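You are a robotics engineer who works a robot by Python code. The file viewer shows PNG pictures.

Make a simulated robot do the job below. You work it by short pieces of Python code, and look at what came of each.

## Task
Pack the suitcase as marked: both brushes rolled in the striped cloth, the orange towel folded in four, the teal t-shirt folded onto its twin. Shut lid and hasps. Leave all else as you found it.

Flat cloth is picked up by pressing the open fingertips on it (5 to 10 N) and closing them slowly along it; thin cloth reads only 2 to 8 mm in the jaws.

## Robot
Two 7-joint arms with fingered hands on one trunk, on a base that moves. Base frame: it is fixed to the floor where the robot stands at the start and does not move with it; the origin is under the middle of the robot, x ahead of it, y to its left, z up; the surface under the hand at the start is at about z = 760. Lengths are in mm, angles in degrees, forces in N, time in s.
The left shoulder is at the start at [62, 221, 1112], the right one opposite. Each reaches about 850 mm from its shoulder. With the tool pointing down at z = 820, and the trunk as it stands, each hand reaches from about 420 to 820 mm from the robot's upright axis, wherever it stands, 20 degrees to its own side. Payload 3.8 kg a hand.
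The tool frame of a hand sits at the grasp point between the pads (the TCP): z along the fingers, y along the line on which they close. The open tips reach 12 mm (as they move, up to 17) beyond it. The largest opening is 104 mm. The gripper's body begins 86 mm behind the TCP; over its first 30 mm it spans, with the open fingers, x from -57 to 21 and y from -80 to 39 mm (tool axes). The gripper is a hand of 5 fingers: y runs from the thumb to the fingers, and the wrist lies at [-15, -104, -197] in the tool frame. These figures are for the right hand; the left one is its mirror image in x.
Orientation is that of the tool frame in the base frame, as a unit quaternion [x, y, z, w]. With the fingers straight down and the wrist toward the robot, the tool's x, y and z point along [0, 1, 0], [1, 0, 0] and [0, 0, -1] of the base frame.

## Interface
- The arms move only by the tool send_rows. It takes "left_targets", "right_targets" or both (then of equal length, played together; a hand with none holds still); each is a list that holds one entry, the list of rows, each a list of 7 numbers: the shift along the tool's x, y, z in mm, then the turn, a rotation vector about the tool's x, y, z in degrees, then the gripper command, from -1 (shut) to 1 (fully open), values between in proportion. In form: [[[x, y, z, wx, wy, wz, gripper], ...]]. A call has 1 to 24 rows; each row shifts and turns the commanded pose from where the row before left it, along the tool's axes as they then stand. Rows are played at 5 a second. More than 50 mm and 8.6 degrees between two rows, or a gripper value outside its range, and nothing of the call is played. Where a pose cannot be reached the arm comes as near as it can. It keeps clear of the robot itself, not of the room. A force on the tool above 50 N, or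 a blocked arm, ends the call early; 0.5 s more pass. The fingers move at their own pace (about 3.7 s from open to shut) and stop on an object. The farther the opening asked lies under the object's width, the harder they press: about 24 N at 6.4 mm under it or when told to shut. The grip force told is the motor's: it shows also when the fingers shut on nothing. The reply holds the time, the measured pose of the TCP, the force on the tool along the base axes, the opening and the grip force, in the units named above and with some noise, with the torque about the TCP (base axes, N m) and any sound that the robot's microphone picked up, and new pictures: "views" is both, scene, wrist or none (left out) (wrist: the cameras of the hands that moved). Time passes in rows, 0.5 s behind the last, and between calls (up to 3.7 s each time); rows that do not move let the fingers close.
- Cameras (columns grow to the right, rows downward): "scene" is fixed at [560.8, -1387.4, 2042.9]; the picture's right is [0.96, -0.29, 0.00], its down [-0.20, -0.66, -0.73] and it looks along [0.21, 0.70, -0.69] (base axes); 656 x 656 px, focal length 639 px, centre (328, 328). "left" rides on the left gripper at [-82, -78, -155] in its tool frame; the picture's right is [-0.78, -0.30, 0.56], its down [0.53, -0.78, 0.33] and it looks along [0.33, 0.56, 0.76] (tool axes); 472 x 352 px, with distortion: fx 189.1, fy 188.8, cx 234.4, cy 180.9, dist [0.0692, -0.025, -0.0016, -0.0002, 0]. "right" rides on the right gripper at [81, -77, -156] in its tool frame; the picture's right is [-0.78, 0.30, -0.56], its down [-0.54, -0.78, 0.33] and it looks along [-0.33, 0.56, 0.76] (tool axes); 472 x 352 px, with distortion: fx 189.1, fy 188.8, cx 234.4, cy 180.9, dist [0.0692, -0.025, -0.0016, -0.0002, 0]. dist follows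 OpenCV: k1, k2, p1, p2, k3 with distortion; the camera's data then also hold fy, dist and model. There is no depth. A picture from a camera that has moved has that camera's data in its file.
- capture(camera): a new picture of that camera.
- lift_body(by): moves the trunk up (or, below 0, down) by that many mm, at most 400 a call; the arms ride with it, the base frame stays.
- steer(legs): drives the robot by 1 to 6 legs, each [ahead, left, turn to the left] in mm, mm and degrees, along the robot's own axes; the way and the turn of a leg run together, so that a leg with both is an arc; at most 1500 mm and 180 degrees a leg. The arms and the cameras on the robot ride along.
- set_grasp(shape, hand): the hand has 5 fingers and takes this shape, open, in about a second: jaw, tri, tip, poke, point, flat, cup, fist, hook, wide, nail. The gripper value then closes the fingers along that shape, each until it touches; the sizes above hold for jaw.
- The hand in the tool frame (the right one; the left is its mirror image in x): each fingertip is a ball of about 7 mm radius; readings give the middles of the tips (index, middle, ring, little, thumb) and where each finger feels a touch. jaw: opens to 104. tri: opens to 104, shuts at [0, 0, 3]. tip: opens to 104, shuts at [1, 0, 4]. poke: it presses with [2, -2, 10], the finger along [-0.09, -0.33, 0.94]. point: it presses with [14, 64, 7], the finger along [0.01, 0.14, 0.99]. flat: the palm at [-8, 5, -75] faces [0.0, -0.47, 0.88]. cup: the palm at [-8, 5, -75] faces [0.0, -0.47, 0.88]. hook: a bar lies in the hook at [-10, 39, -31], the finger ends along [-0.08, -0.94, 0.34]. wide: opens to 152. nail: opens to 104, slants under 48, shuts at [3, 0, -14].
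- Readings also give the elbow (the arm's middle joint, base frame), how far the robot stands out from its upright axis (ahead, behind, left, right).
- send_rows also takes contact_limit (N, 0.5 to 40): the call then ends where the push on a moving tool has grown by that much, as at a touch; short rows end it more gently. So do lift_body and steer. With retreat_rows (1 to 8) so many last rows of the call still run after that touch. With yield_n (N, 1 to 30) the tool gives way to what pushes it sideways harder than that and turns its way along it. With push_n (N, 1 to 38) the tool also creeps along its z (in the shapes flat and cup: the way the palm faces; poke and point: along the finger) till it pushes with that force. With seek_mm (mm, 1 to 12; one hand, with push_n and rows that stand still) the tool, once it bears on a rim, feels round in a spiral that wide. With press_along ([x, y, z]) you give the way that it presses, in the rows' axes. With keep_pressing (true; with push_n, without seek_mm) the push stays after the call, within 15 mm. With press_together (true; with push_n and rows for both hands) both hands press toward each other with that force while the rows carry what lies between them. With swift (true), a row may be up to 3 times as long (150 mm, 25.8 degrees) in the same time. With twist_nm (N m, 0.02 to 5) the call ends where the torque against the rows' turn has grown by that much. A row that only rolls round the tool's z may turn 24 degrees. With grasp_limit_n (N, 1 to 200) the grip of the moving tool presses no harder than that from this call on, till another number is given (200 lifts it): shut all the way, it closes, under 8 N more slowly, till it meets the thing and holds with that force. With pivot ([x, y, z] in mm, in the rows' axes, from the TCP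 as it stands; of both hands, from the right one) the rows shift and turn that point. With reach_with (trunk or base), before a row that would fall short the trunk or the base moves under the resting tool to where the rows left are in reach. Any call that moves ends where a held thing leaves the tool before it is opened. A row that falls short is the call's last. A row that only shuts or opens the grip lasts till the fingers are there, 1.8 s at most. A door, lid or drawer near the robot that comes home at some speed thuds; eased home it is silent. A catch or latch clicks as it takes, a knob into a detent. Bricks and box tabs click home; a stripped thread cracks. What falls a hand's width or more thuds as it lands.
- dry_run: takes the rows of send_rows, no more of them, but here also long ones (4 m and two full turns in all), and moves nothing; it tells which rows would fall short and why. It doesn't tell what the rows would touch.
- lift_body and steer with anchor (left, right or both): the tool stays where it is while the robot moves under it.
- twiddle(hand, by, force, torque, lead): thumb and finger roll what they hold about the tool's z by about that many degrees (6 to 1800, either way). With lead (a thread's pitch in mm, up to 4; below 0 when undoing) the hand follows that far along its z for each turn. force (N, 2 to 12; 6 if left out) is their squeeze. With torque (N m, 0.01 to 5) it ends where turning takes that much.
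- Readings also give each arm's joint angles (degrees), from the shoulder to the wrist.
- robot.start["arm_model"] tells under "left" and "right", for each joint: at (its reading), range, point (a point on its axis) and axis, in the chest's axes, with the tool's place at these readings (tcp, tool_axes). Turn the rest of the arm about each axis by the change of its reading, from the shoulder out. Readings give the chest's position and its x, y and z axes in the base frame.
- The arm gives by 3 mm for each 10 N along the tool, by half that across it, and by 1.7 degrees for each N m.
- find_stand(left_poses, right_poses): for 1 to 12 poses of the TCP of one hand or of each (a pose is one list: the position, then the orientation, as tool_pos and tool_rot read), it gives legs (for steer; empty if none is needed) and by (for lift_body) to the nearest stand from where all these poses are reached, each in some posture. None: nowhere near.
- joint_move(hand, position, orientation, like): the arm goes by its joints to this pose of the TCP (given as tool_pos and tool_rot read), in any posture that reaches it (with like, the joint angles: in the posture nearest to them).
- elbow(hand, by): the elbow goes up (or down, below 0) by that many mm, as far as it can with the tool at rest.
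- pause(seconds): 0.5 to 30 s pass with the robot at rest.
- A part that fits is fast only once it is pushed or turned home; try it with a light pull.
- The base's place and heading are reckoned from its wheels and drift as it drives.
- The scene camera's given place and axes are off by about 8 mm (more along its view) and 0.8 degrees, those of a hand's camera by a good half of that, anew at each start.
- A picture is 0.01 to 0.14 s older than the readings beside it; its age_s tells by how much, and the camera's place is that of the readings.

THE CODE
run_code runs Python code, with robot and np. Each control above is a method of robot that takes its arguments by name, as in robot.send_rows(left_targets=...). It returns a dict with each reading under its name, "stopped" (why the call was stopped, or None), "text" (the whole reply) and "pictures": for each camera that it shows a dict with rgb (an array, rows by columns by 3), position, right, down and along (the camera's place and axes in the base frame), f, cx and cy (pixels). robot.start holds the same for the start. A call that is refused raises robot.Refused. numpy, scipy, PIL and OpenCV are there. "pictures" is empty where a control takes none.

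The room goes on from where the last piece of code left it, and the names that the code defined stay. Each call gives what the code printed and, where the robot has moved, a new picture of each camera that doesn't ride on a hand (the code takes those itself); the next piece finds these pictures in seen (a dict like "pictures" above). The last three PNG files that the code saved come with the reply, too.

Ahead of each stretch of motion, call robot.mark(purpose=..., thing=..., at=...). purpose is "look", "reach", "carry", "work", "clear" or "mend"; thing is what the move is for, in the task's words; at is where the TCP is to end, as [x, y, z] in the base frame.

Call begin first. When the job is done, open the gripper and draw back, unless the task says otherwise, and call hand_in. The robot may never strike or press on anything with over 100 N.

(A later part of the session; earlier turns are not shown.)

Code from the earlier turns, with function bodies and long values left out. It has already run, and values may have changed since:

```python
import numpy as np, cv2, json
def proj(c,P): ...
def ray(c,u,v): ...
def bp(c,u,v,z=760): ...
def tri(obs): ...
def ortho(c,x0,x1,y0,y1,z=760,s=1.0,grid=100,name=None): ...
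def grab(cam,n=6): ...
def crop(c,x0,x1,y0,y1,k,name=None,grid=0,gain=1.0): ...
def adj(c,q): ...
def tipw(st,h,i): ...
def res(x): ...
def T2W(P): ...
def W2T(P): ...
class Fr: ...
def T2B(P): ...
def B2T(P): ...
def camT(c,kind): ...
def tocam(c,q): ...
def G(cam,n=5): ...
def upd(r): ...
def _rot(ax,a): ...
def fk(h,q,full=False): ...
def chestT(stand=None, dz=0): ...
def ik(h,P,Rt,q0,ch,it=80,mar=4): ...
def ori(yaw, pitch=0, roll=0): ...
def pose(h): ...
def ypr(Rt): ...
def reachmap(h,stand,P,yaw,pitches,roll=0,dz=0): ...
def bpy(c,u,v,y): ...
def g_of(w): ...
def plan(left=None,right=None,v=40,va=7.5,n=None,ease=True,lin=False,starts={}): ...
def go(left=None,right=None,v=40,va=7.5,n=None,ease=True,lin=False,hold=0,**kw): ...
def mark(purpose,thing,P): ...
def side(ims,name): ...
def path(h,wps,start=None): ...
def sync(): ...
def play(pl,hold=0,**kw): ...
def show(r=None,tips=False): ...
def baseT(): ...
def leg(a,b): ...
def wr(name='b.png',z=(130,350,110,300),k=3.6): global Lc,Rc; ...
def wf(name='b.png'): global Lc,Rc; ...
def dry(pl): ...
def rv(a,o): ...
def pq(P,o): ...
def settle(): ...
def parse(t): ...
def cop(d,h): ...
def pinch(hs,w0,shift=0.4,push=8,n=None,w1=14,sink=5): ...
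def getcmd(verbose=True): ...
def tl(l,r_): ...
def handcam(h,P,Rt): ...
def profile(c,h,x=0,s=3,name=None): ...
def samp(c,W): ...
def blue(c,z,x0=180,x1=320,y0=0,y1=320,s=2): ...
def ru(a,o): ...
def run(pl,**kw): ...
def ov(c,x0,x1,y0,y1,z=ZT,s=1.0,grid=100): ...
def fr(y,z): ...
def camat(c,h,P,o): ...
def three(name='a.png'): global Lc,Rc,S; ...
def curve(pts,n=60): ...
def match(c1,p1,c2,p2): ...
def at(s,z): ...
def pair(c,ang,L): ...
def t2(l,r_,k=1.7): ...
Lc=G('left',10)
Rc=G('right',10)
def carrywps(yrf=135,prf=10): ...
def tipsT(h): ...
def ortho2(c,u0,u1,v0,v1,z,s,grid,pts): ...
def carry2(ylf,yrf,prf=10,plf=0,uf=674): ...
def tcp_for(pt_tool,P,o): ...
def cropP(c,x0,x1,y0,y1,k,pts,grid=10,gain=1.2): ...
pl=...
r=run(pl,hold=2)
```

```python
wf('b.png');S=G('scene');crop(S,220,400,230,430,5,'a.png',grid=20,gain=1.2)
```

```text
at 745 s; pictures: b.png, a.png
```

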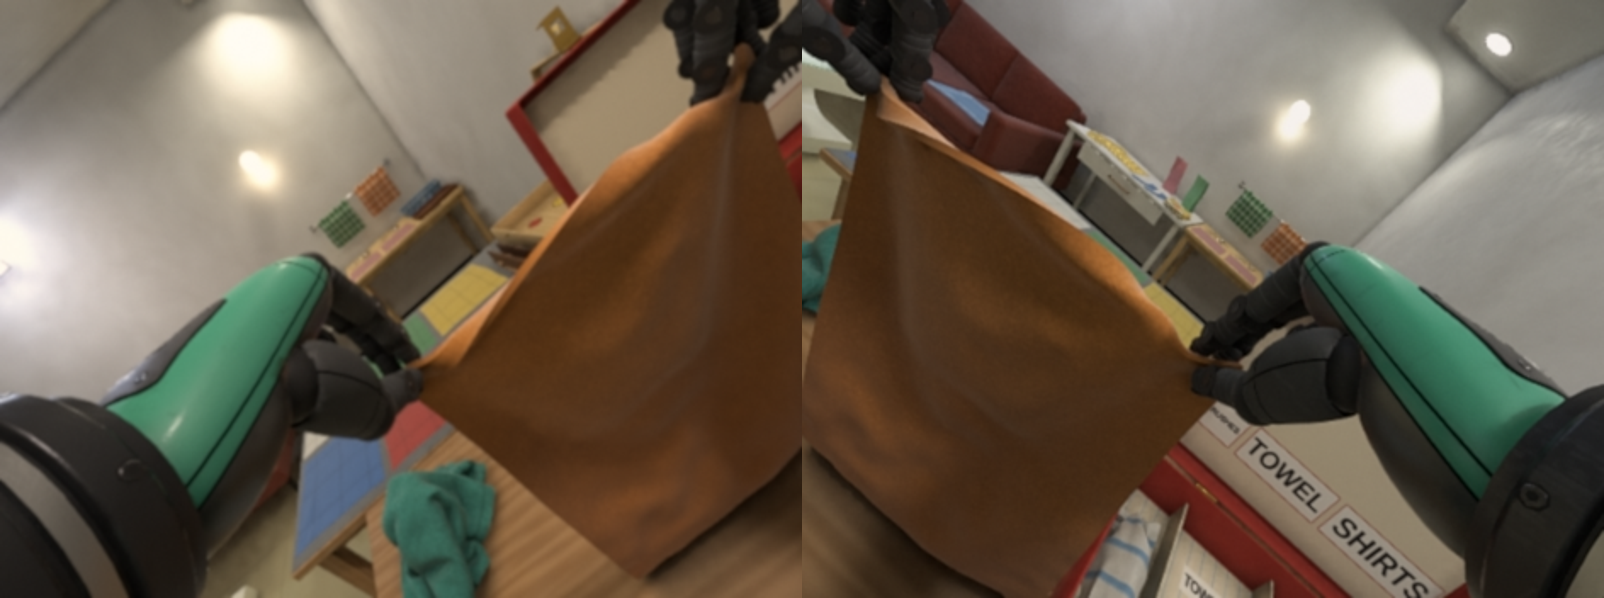

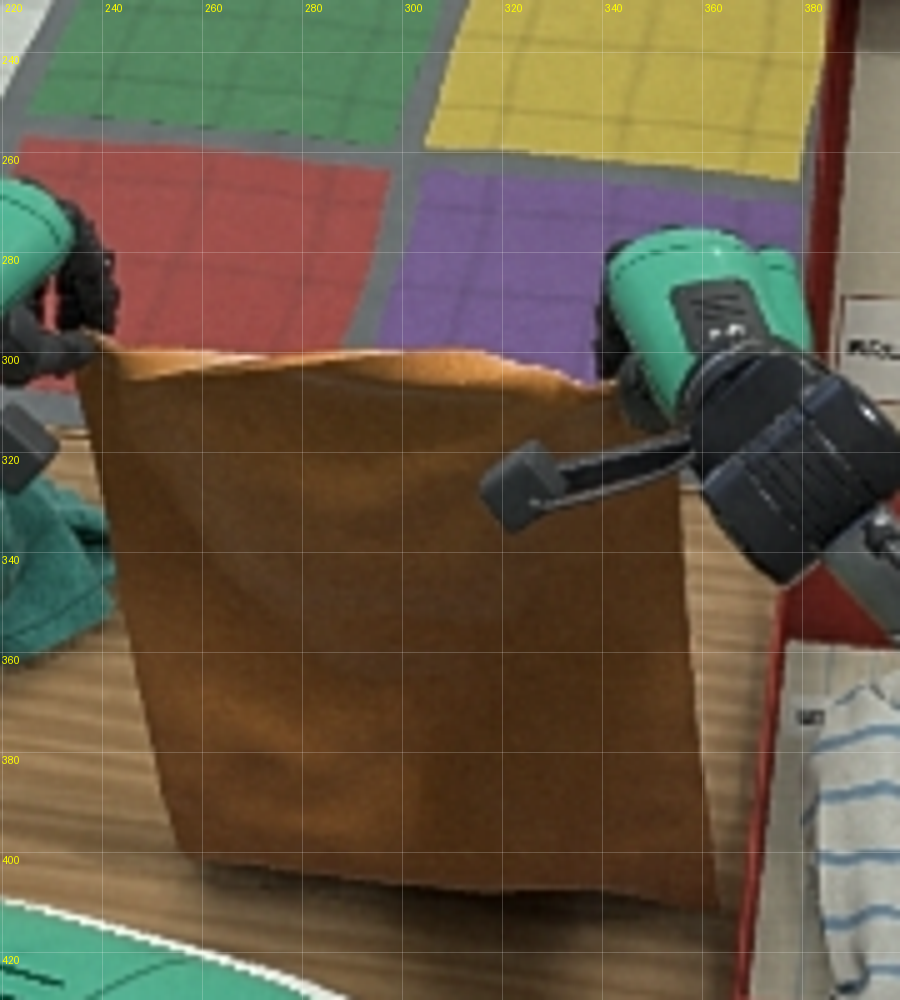

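```python
print('BL',tri([(Lc,378,340),(S,256-3,400.5+3)]),bp(S,256,400.5,765),bp(Lc,378,340,765))
print('BR',bp(S,363,411,765),bp(S,363,411,790))
side([crop(Lc,300,472,230,352,5,grid=20,gain=2),crop(Rc,0,200,230,352,5,grid=20,gain=2)],'c.png')
crop(S,240,380,380,430,11,'a.png',grid=10,gain=2)
```

```text
BL (array([329.8, 255.9, 791.3]), [7.378027801348641, 7.378027801348837]) [322.6 283.5 765. ] [335.7 270.4 765. ]
BR [602.1 286.3 765. ] [603.  265.7 790. ]
at 745 s; pictures: c.png, a.png
```

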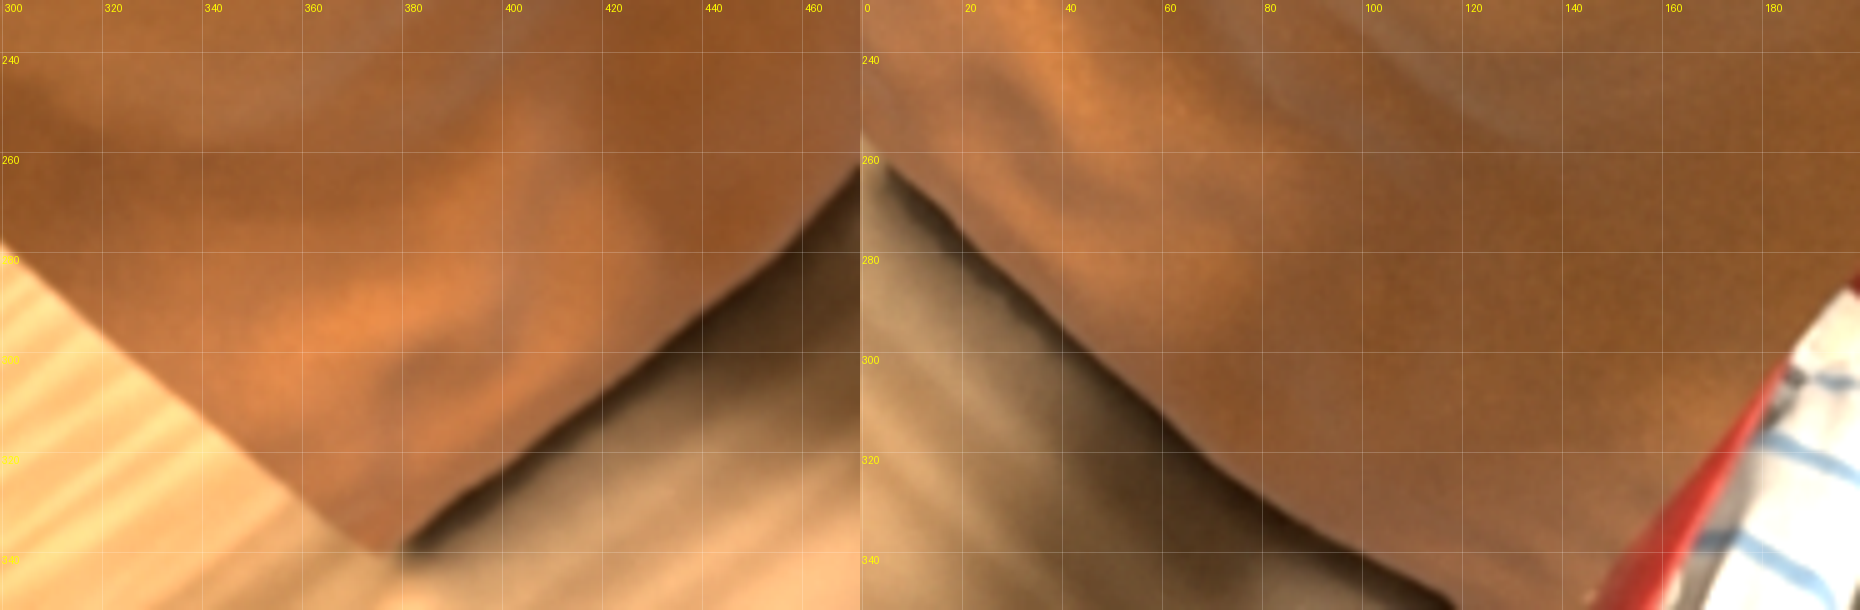

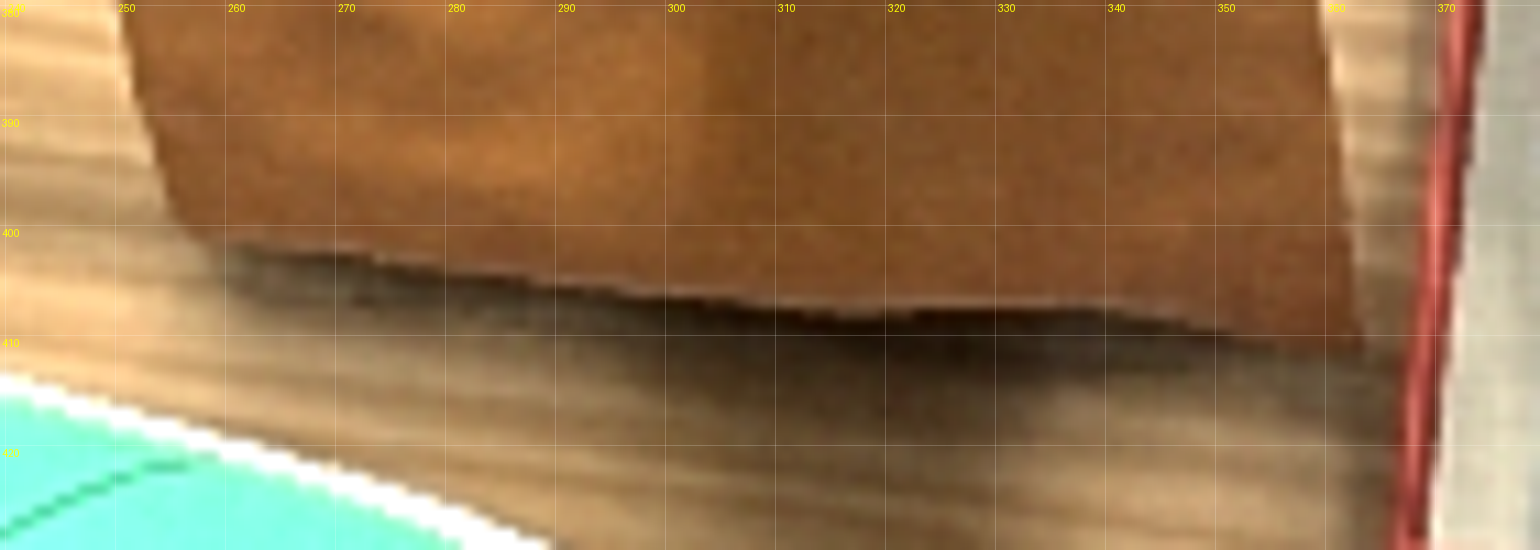

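```python
mark('work','orange towel (lift and spread)',(535,190,1235))
pl=plan(left=[((298,190,1235),(68,42),0)],right=[((536,190,1235),(112,42),0)],v=25)
print(dry(pl))
r=run(pl,hold=2);show(r)
```

```text
every row is in reach
!! off by left [3.2 2.4 0.6]
!! off by right [-2.3  2.2 -0.9]
L [ 301.2  192.4 1235.6] ypr [68.  41.2 -0. ] w 1.6 gf 24.0 F [-0.4 -1.   0.4] q [146, 52, -67, 109, 75, -72, 46]
R [ 533.7  192.2 1234.1] ypr [111.8  41.7  -0.1] w 0.0 gf 24.2 F [-1.1 -0.6 -1. ] q [143, 56, -65, 108, 80, -67, 39]
t 747.1 stopped None {'left_mean force': [-0.85, -0.77, 0.47], 'right_mean force': [-1.2, -0.05, -0.88]}
at 747 s; pictures: scene
```

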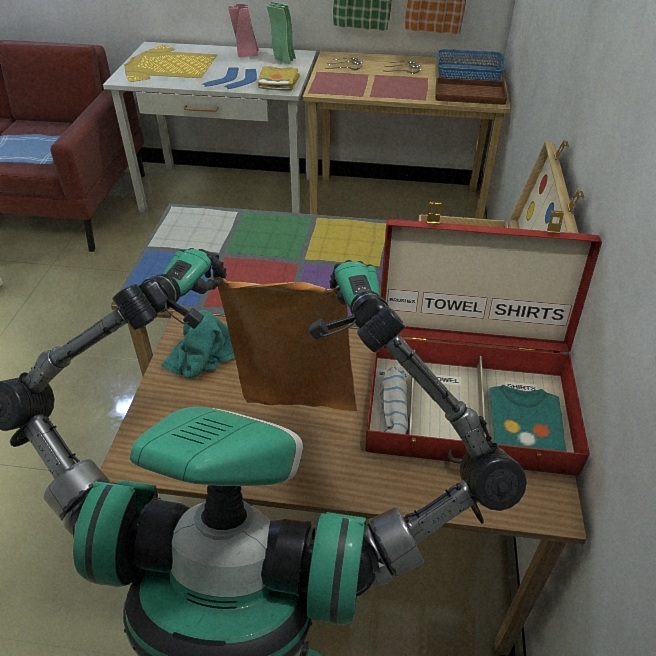

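```python
wf('b.png');S=G('scene');crop(S,200,400,230,450,4.5,'a.png',grid=20,gain=1.4)
```

```text
at 749 s; pictures: b.png, a.png
```

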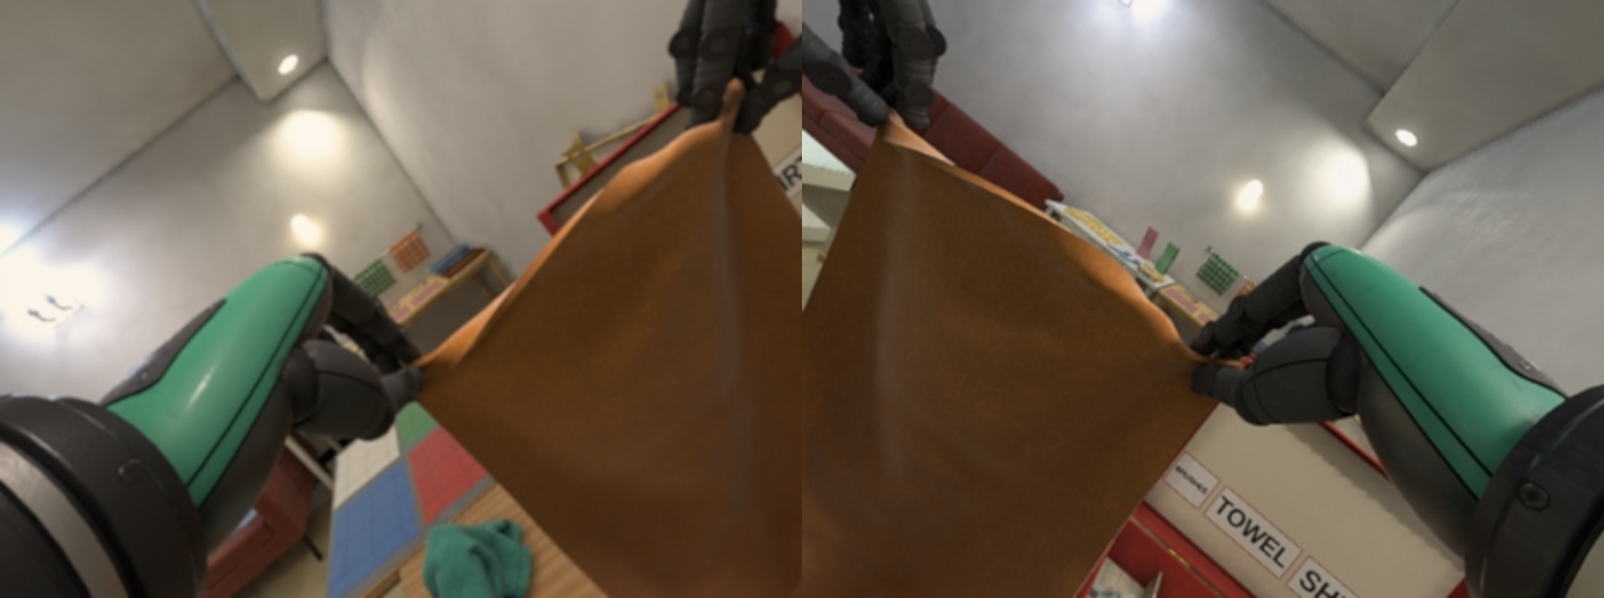

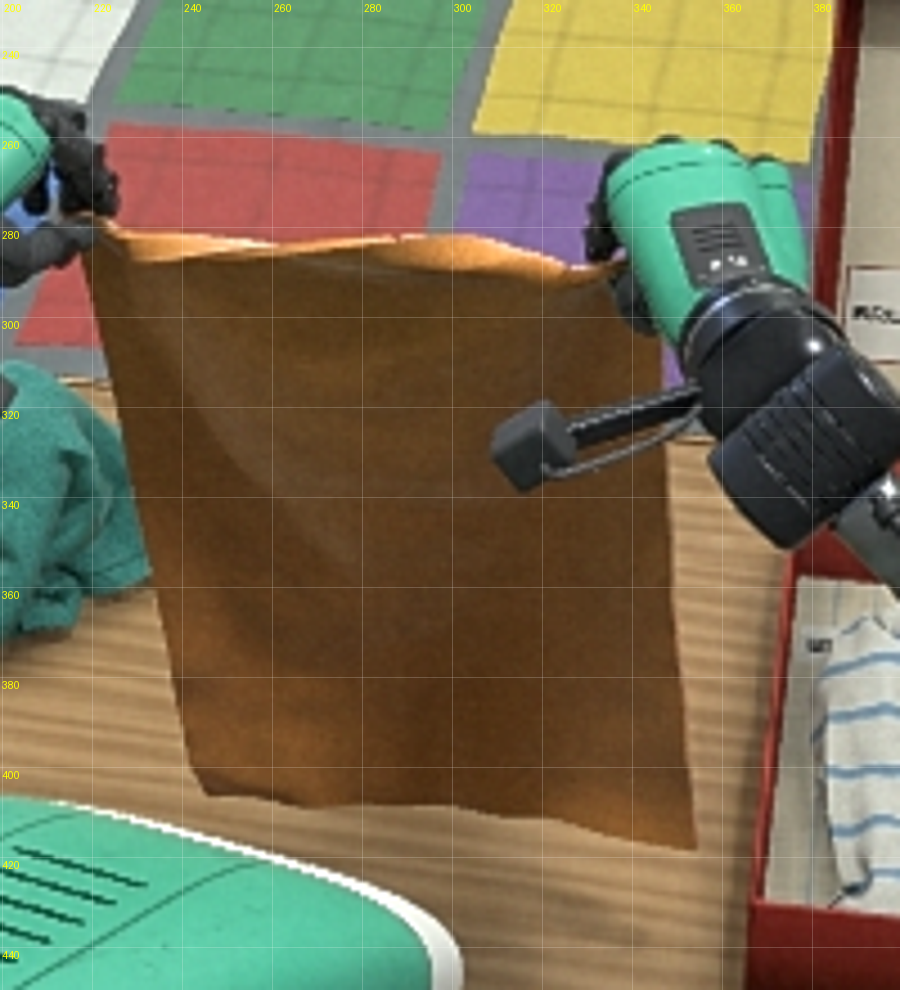

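```python
def bpv(c,x,y,v):
    d=ray(c,x,y);p=np.asarray(c['position']);return p+d*(v-p[1])/d[1]
print('L grip',proj(S,pose('left')[0]),'R grip',proj(S,pose('right')[0]))
for nm,(x,y) in dict(BL=(245,406),BM=(300,408),BR=(354,418),TL=(219,279),TM=(280,283)).items():
    print(nm,bpv(S,x-3,y+3,195),bpv(S,x-3,y+3,180))
```

```text
L grip [218.5 281.2] R grip [333.8 292.1]
BL [312.4 195.  835.2] [317.6 180.  854.1]
BM [448.4 195.  850.1] [451.5 180.  868.8]
BR [578.9 195.  834.2] [580.  180.  853.1]
TL [ 294.7  195.  1230.6] [ 300.2  180.  1243.3]
TM [ 419.5  195.  1234.3] [ 423.  180. 1247.]
at 749 s; pictures: none, as the robot has not moved
```

```python
def both(v,z,pitch,toe=22,uc=390,L=235,dz=-8,w=0):
    return ((uc-L/2,v,z),(90-toe,pitch),w),((uc+L/2,v,z+dz),(90+toe,pitch),w)
for v0,toe,p in [(30,40,25),(50,30,25)]:
    ws=[both(v0+10,1195,p+8,toe),both(v0,1170,p,toe),both(v0+80,1135,22,toe-4),both(240,1055,12,26),both(335,965,5,22)]
    pl=plan([w[0] for w in ws],[w[1] for w in ws],v=25);print(v0,dry(pl))
```

```text
30 every row is in reach
50 every row is in reach
at 749 s; pictures: scene
```

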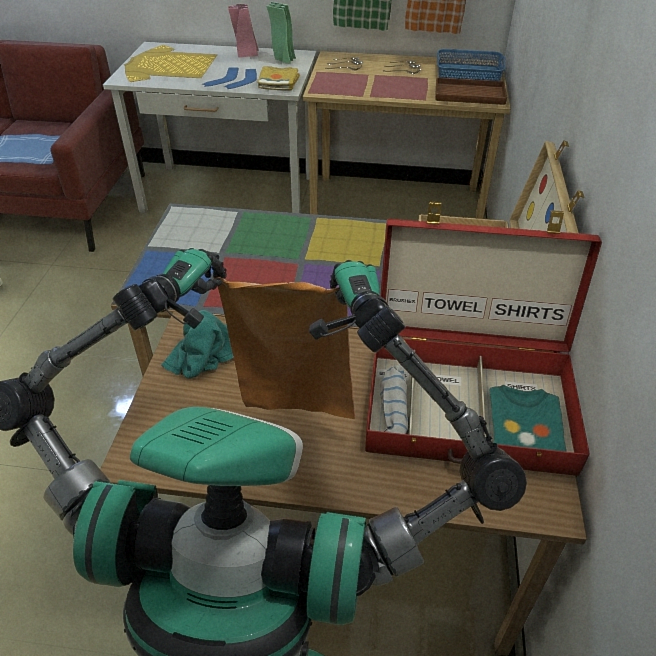

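```python
mark('work','orange towel (lay down and first fold)',(507,335,957))
ws=[both(60,1200,33,30),both(40,1172,26,32),both(120,1135,22,30),both(240,1055,12,26),both(330,968,2,24)]
pl=plan([w[0] for w in ws],[w[1] for w in ws],v=22)
r=run(pl,hold=2);show(r)
wf('b.png')
side([ortho(Lc,200,600,40,400,z=766,s=2.2,grid=50),ortho(Rc,200,600,40,400,z=766,s=2.2,grid=50)],'c.png')
```

```text
!! off by right [-1.8  0.9 -1.9]
L [274.  330.8 967.7] ypr [65.9  1.3 -0.1] w 0.0 gf 24.6 F [ 1.6 -0.6  0.4] q [126, 42, -82, 84, 85, -74, 23]
R [505.7 330.9 958.1] ypr [113.9   1.9   0. ] w 0.0 gf 23.9 F [-2.1 -0.2 -0.5] q [126, 35, -84, 80, 86, -71, 22]
t 756.0 stopped None {'left_mean force': [1.03, -0.96, 0.34], 'right_mean force': [-1.99, 0.74, -0.61]}
at 756 s; pictures: scene, b.png, c.png
```

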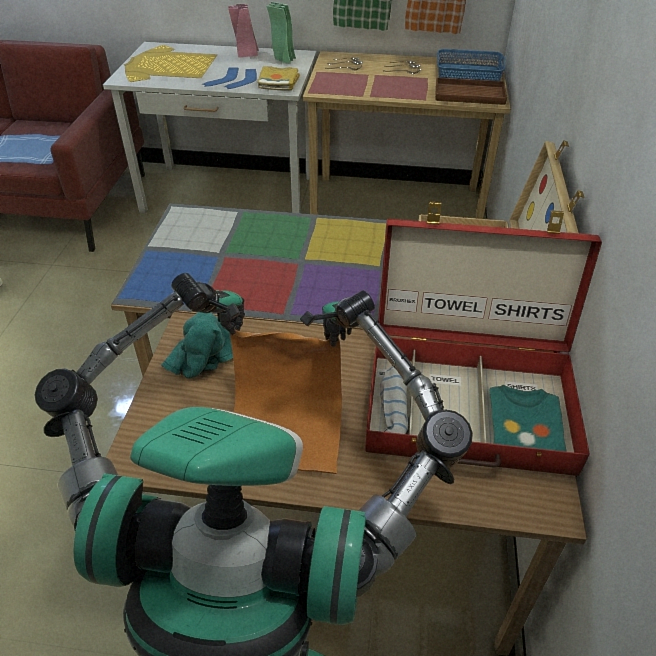

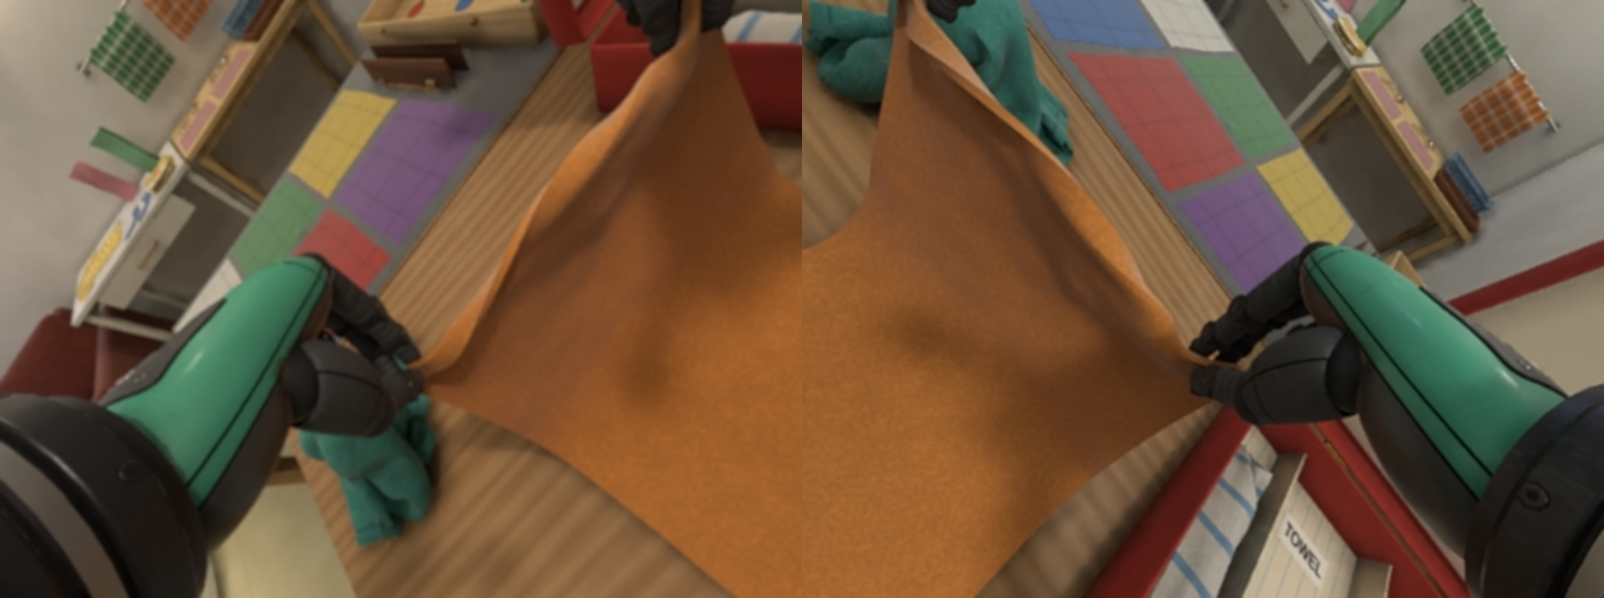

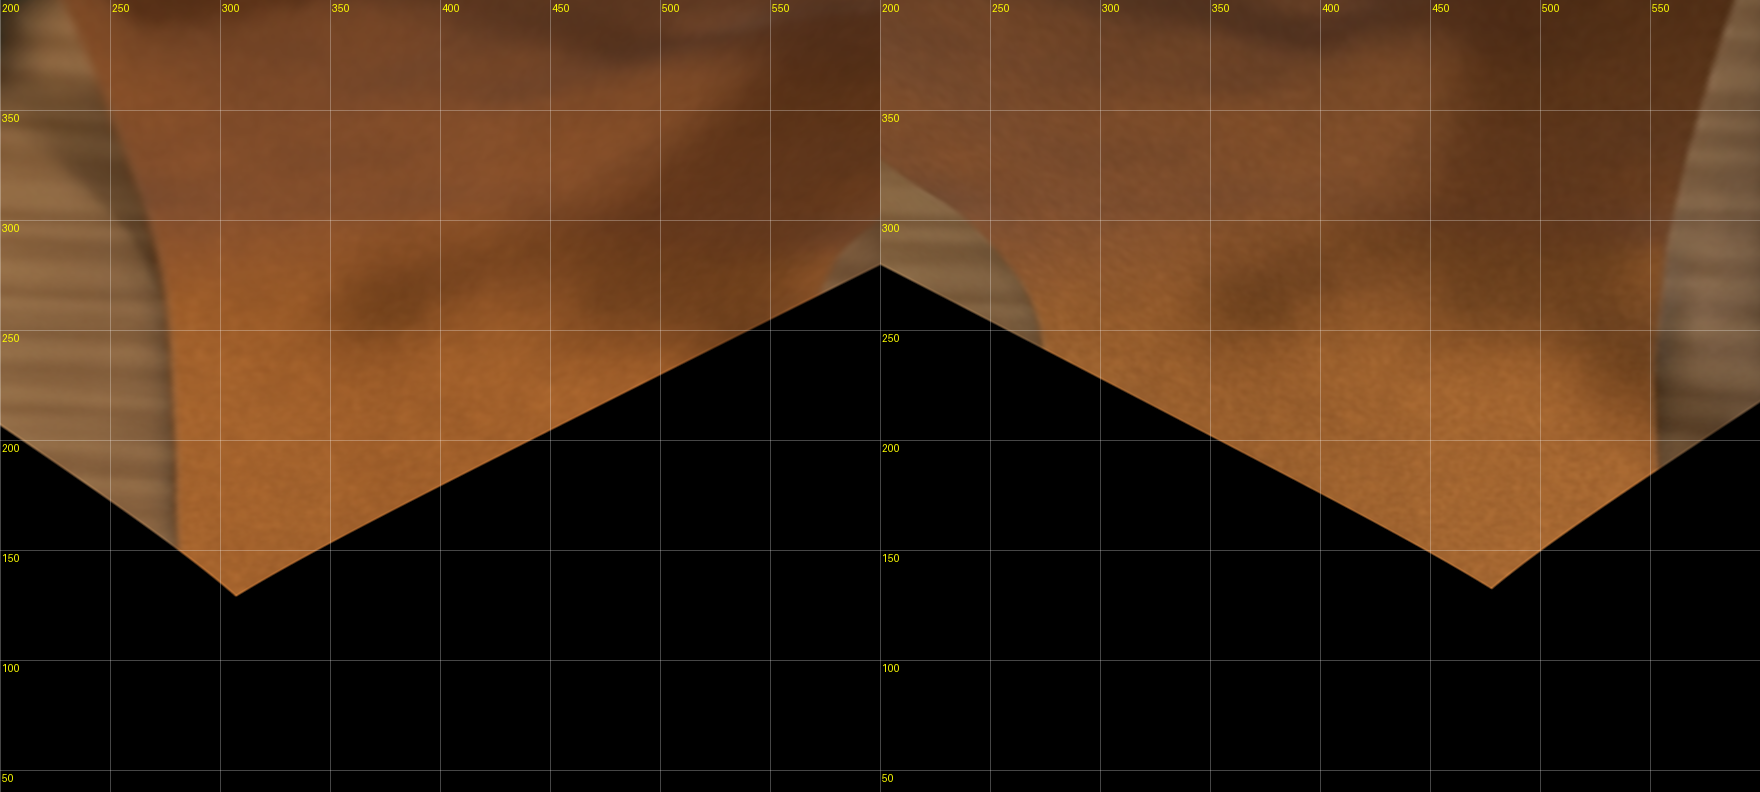

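```python
S=G('scene');print(bp(S,336,472,766),bp(S,303,470,766))
side([ortho(S,240,620,40,420,z=766,s=1.6,grid=50),crop(Rc,20,130,0,90,6,gain=1.6),crop(Lc,360,460,0,90,6,gain=1.6)],'c.png')
```

```text
[556.2  93.4 766. ] [478.3  88.4 766. ]
at 756 s; pictures: c.png
```

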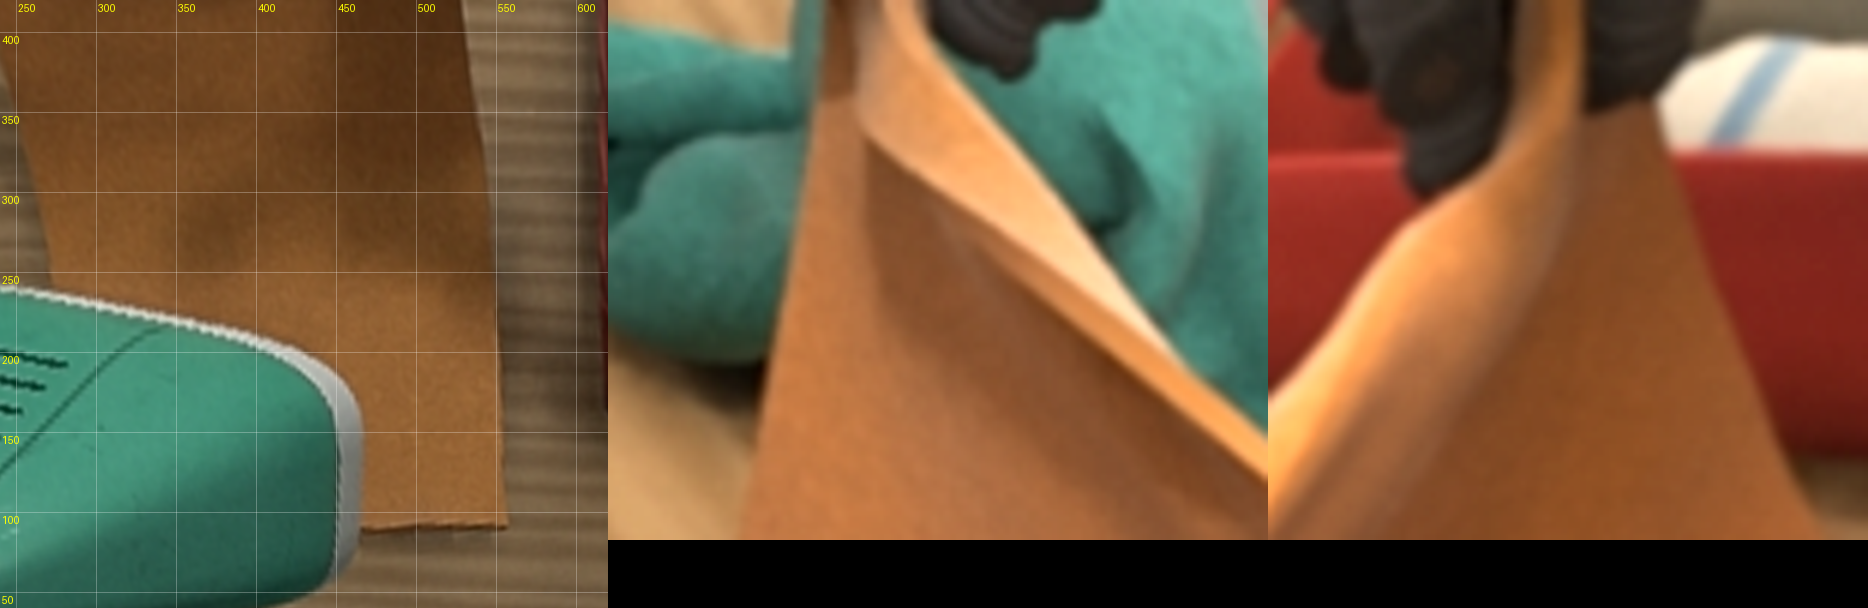

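```python
mark('work','orange towel (first fold)',(530,115,790))
ws=[both(270,955,2,26,uc=402,L=232,dz=-6),both(200,912,2,32,uc=412,L=232,dz=-3),both(150,858,2,38,uc=415,L=232,dz=0)]
pl=plan([w[0] for w in ws],[w[1] for w in ws],v=22)
r=run(pl,hold=2);show(r)
wf('b.png')
side([ortho(Lc,220,600,30,350,z=766,s=2.3,grid=20),ortho(Rc,220,600,30,350,z=766,s=2.3,grid=20)],'c.png')
```

```text
L [299.6 149.6 858.7] ypr [52.2  1.4 -0.3] w 0.0 gf 23.9 F [ 0.8 -0.4  0.5] q [119, 65, -84, 131, 80, -65, 35]
R [529.5 150.4 858. ] ypr [127.9   1.7  -0.1] w 0.0 gf 24.5 F [-1.4 -0.4 -0.6] q [116, 67, -83, 128, 84, -63, 25]
t 759.1 stopped None {'left_mean force': [0.59, -0.65, 0.3], 'right_mean force': [-1.38, 0.07, -0.54]}
at 759 s; pictures: scene, b.png, c.png
```

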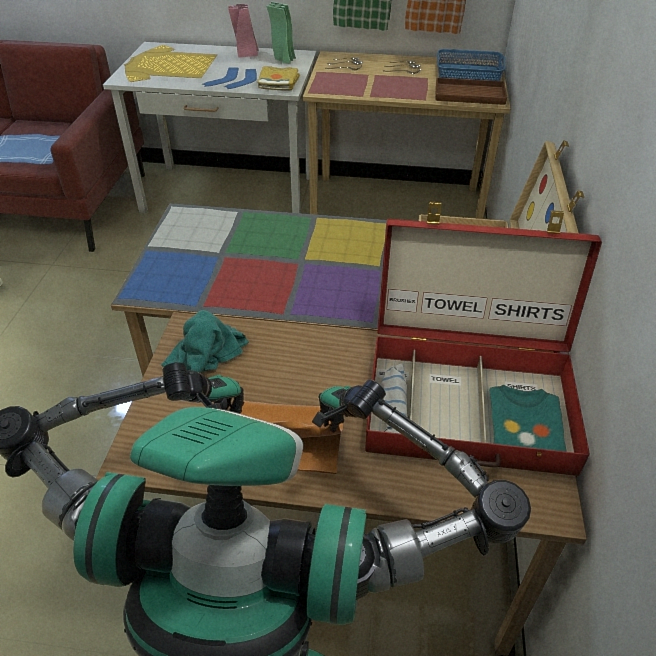

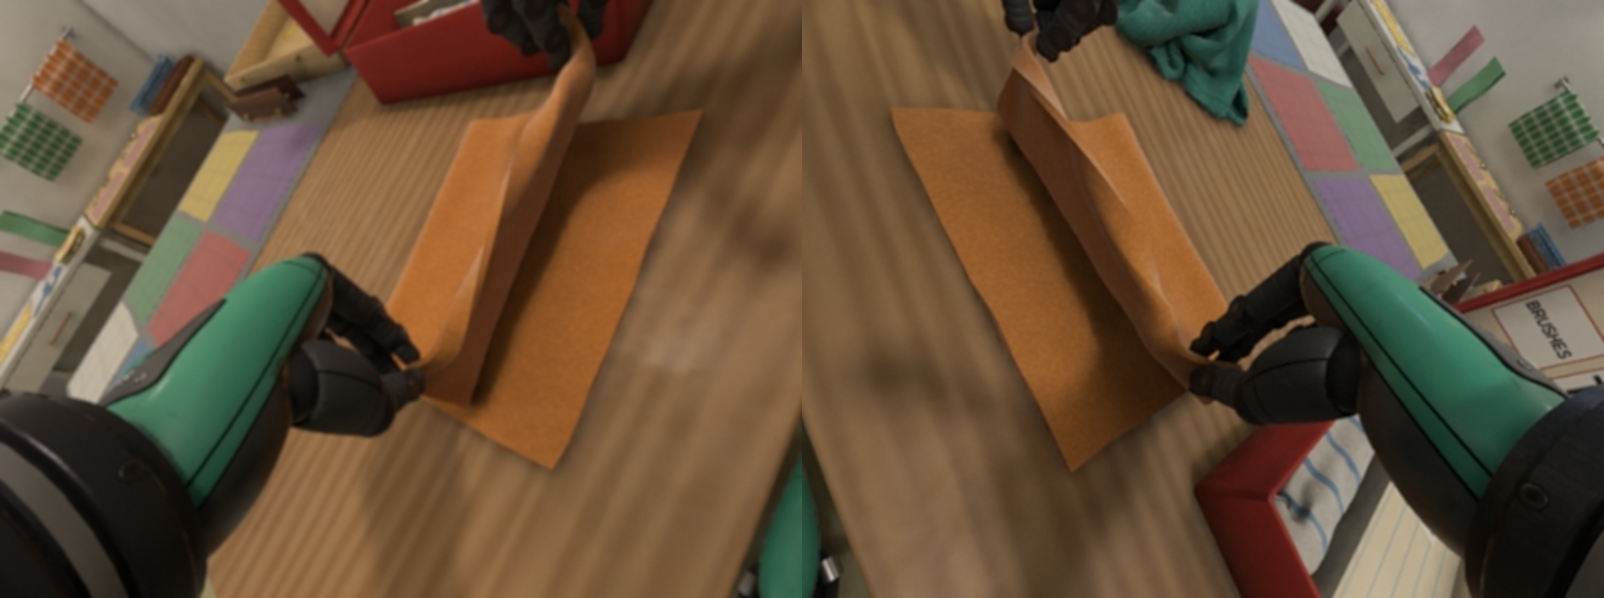

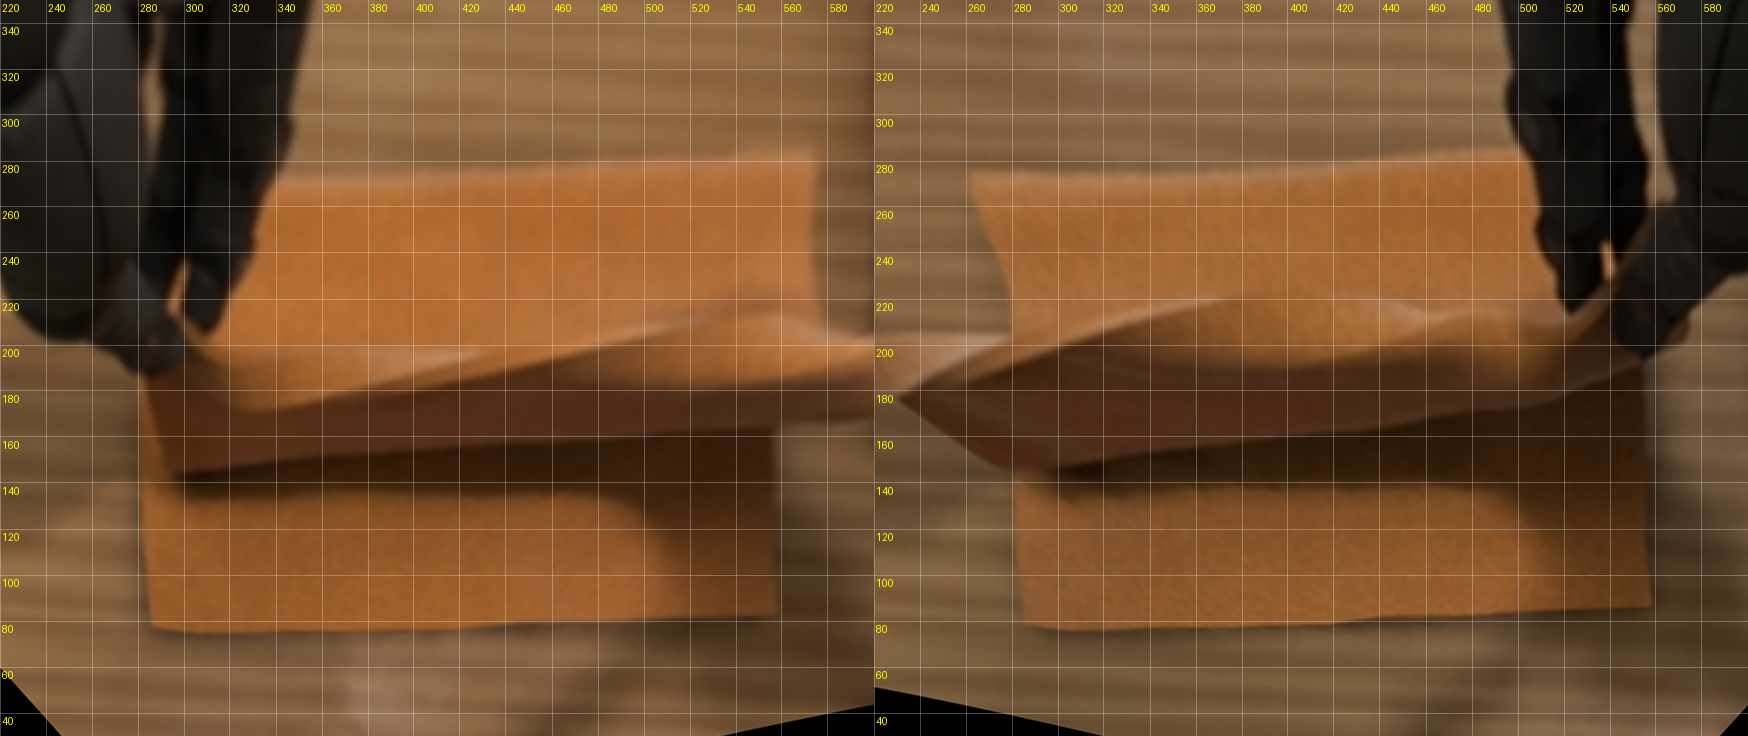

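```python
side([crop(Rc,90,210,0,110,7.5,grid=10,gain=1.5),crop(Lc,260,380,0,110,7.5,grid=10,gain=1.5)],'c.png')
side([crop(Lc,210,330,170,280,7.5,grid=10,gain=1.5),crop(Rc,160,280,160,270,7.5,grid=10,gain=1.5)],'a.png')
```

```text
at 759 s; pictures: c.png, a.png
```

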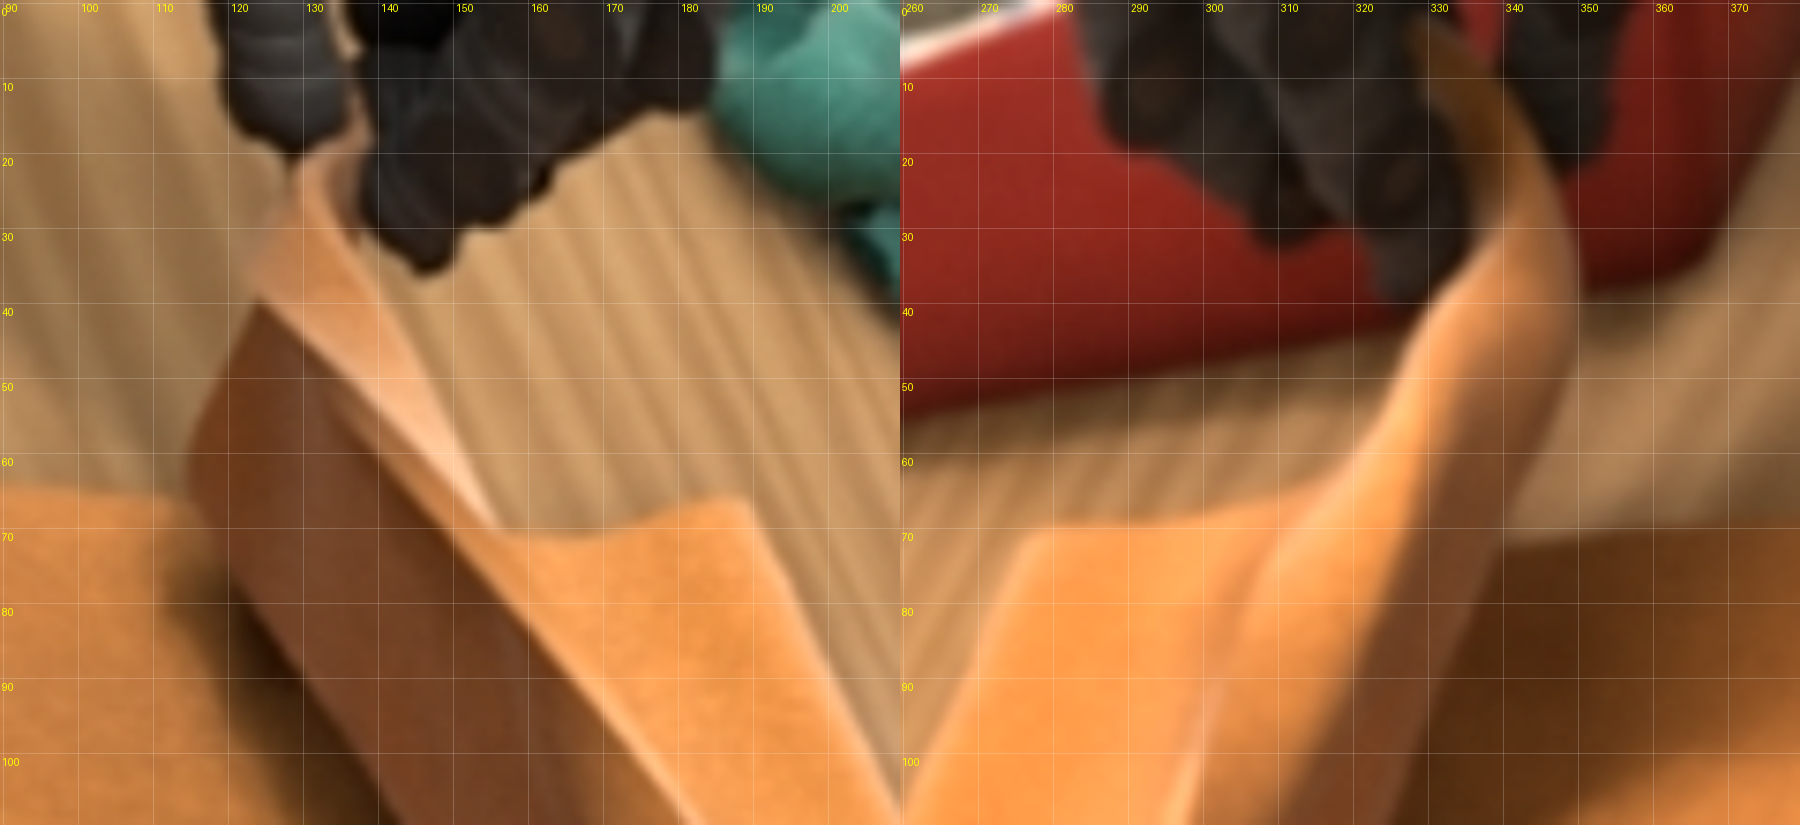

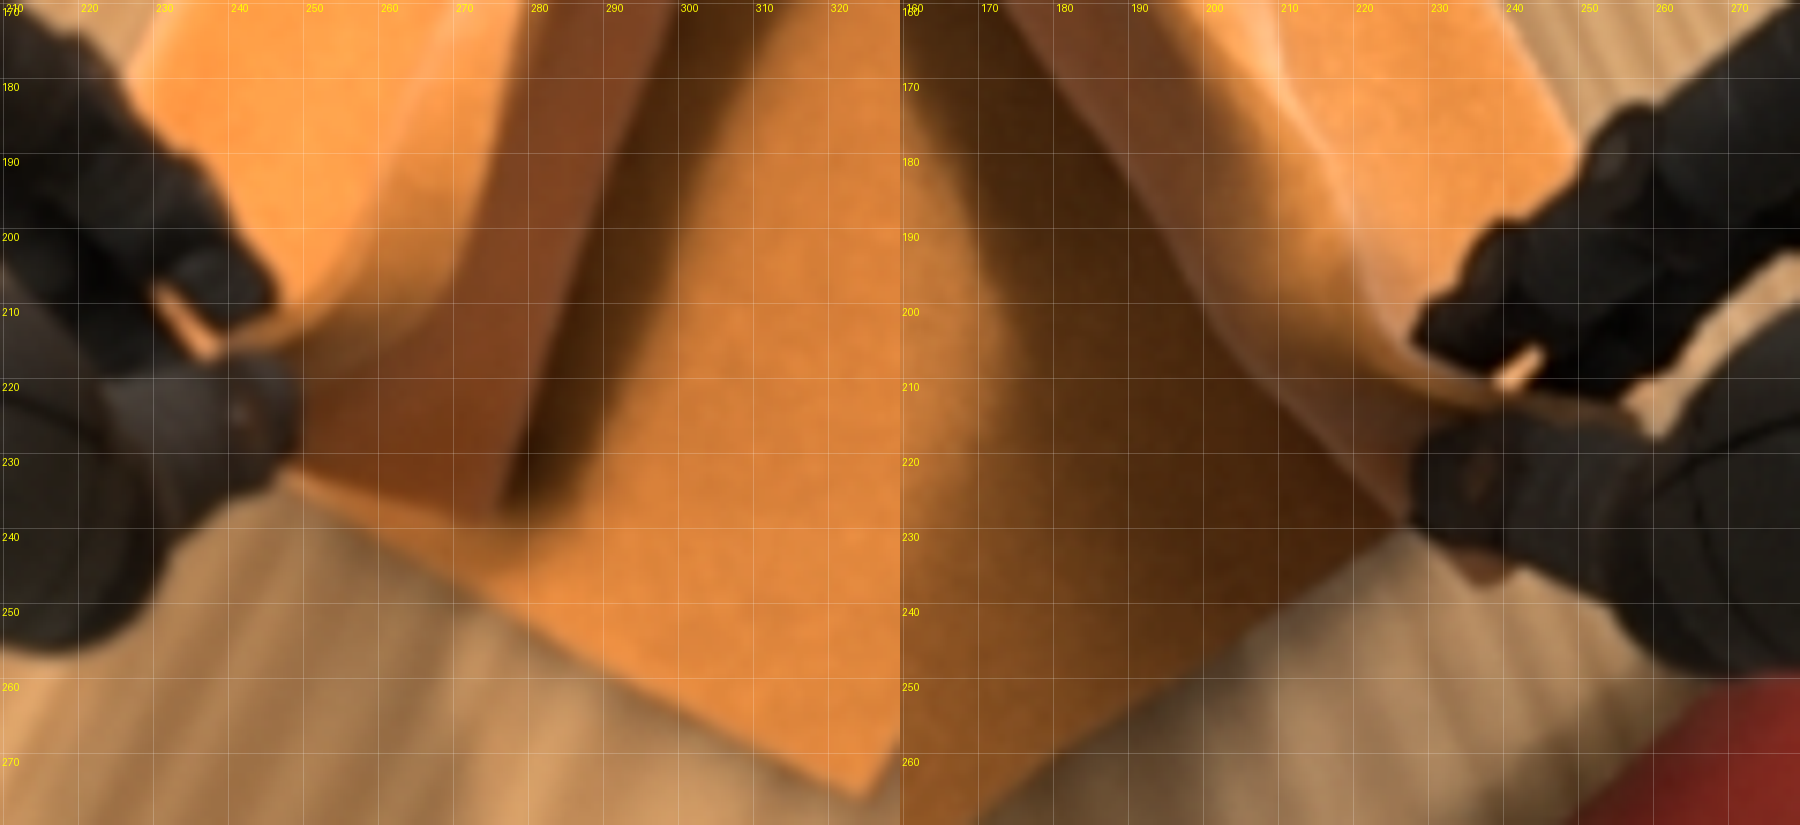

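```python
pl=plan(left=[((295,108,826),(46,0),0),((293,78,787),(42,0),0)],right=[((524,122,826),(134,0),0),((522,102,788),(138,0),0)],v=16)
print(dry(pl))
r=run(pl,hold=1);show(r)
wf('b.png')
side([ortho(Lc,220,600,30,350,z=770,s=2.3,grid=20),ortho(Rc,220,600,30,350,z=770,s=2.3,grid=20)],'c.png')
```

```text
every row is in reach
L [293.3  78.7 788.7] ypr [41.9 -0.3 -0.1] w 0.0 gf 24.1 F [ 1.1 -0.5  0.7] q [110, 74, -88, 144, 74, -58, 29]
R [521.3 102.5 787.8] ypr [138.   -0.1   0. ] w 0.0 gf 23.7 F [-1.7 -0.1  0.5] q [110, 72, -89, 136, 80, -55, 18]
t 761.5 stopped None {}
at 762 s; pictures: scene, b.png, c.png
```

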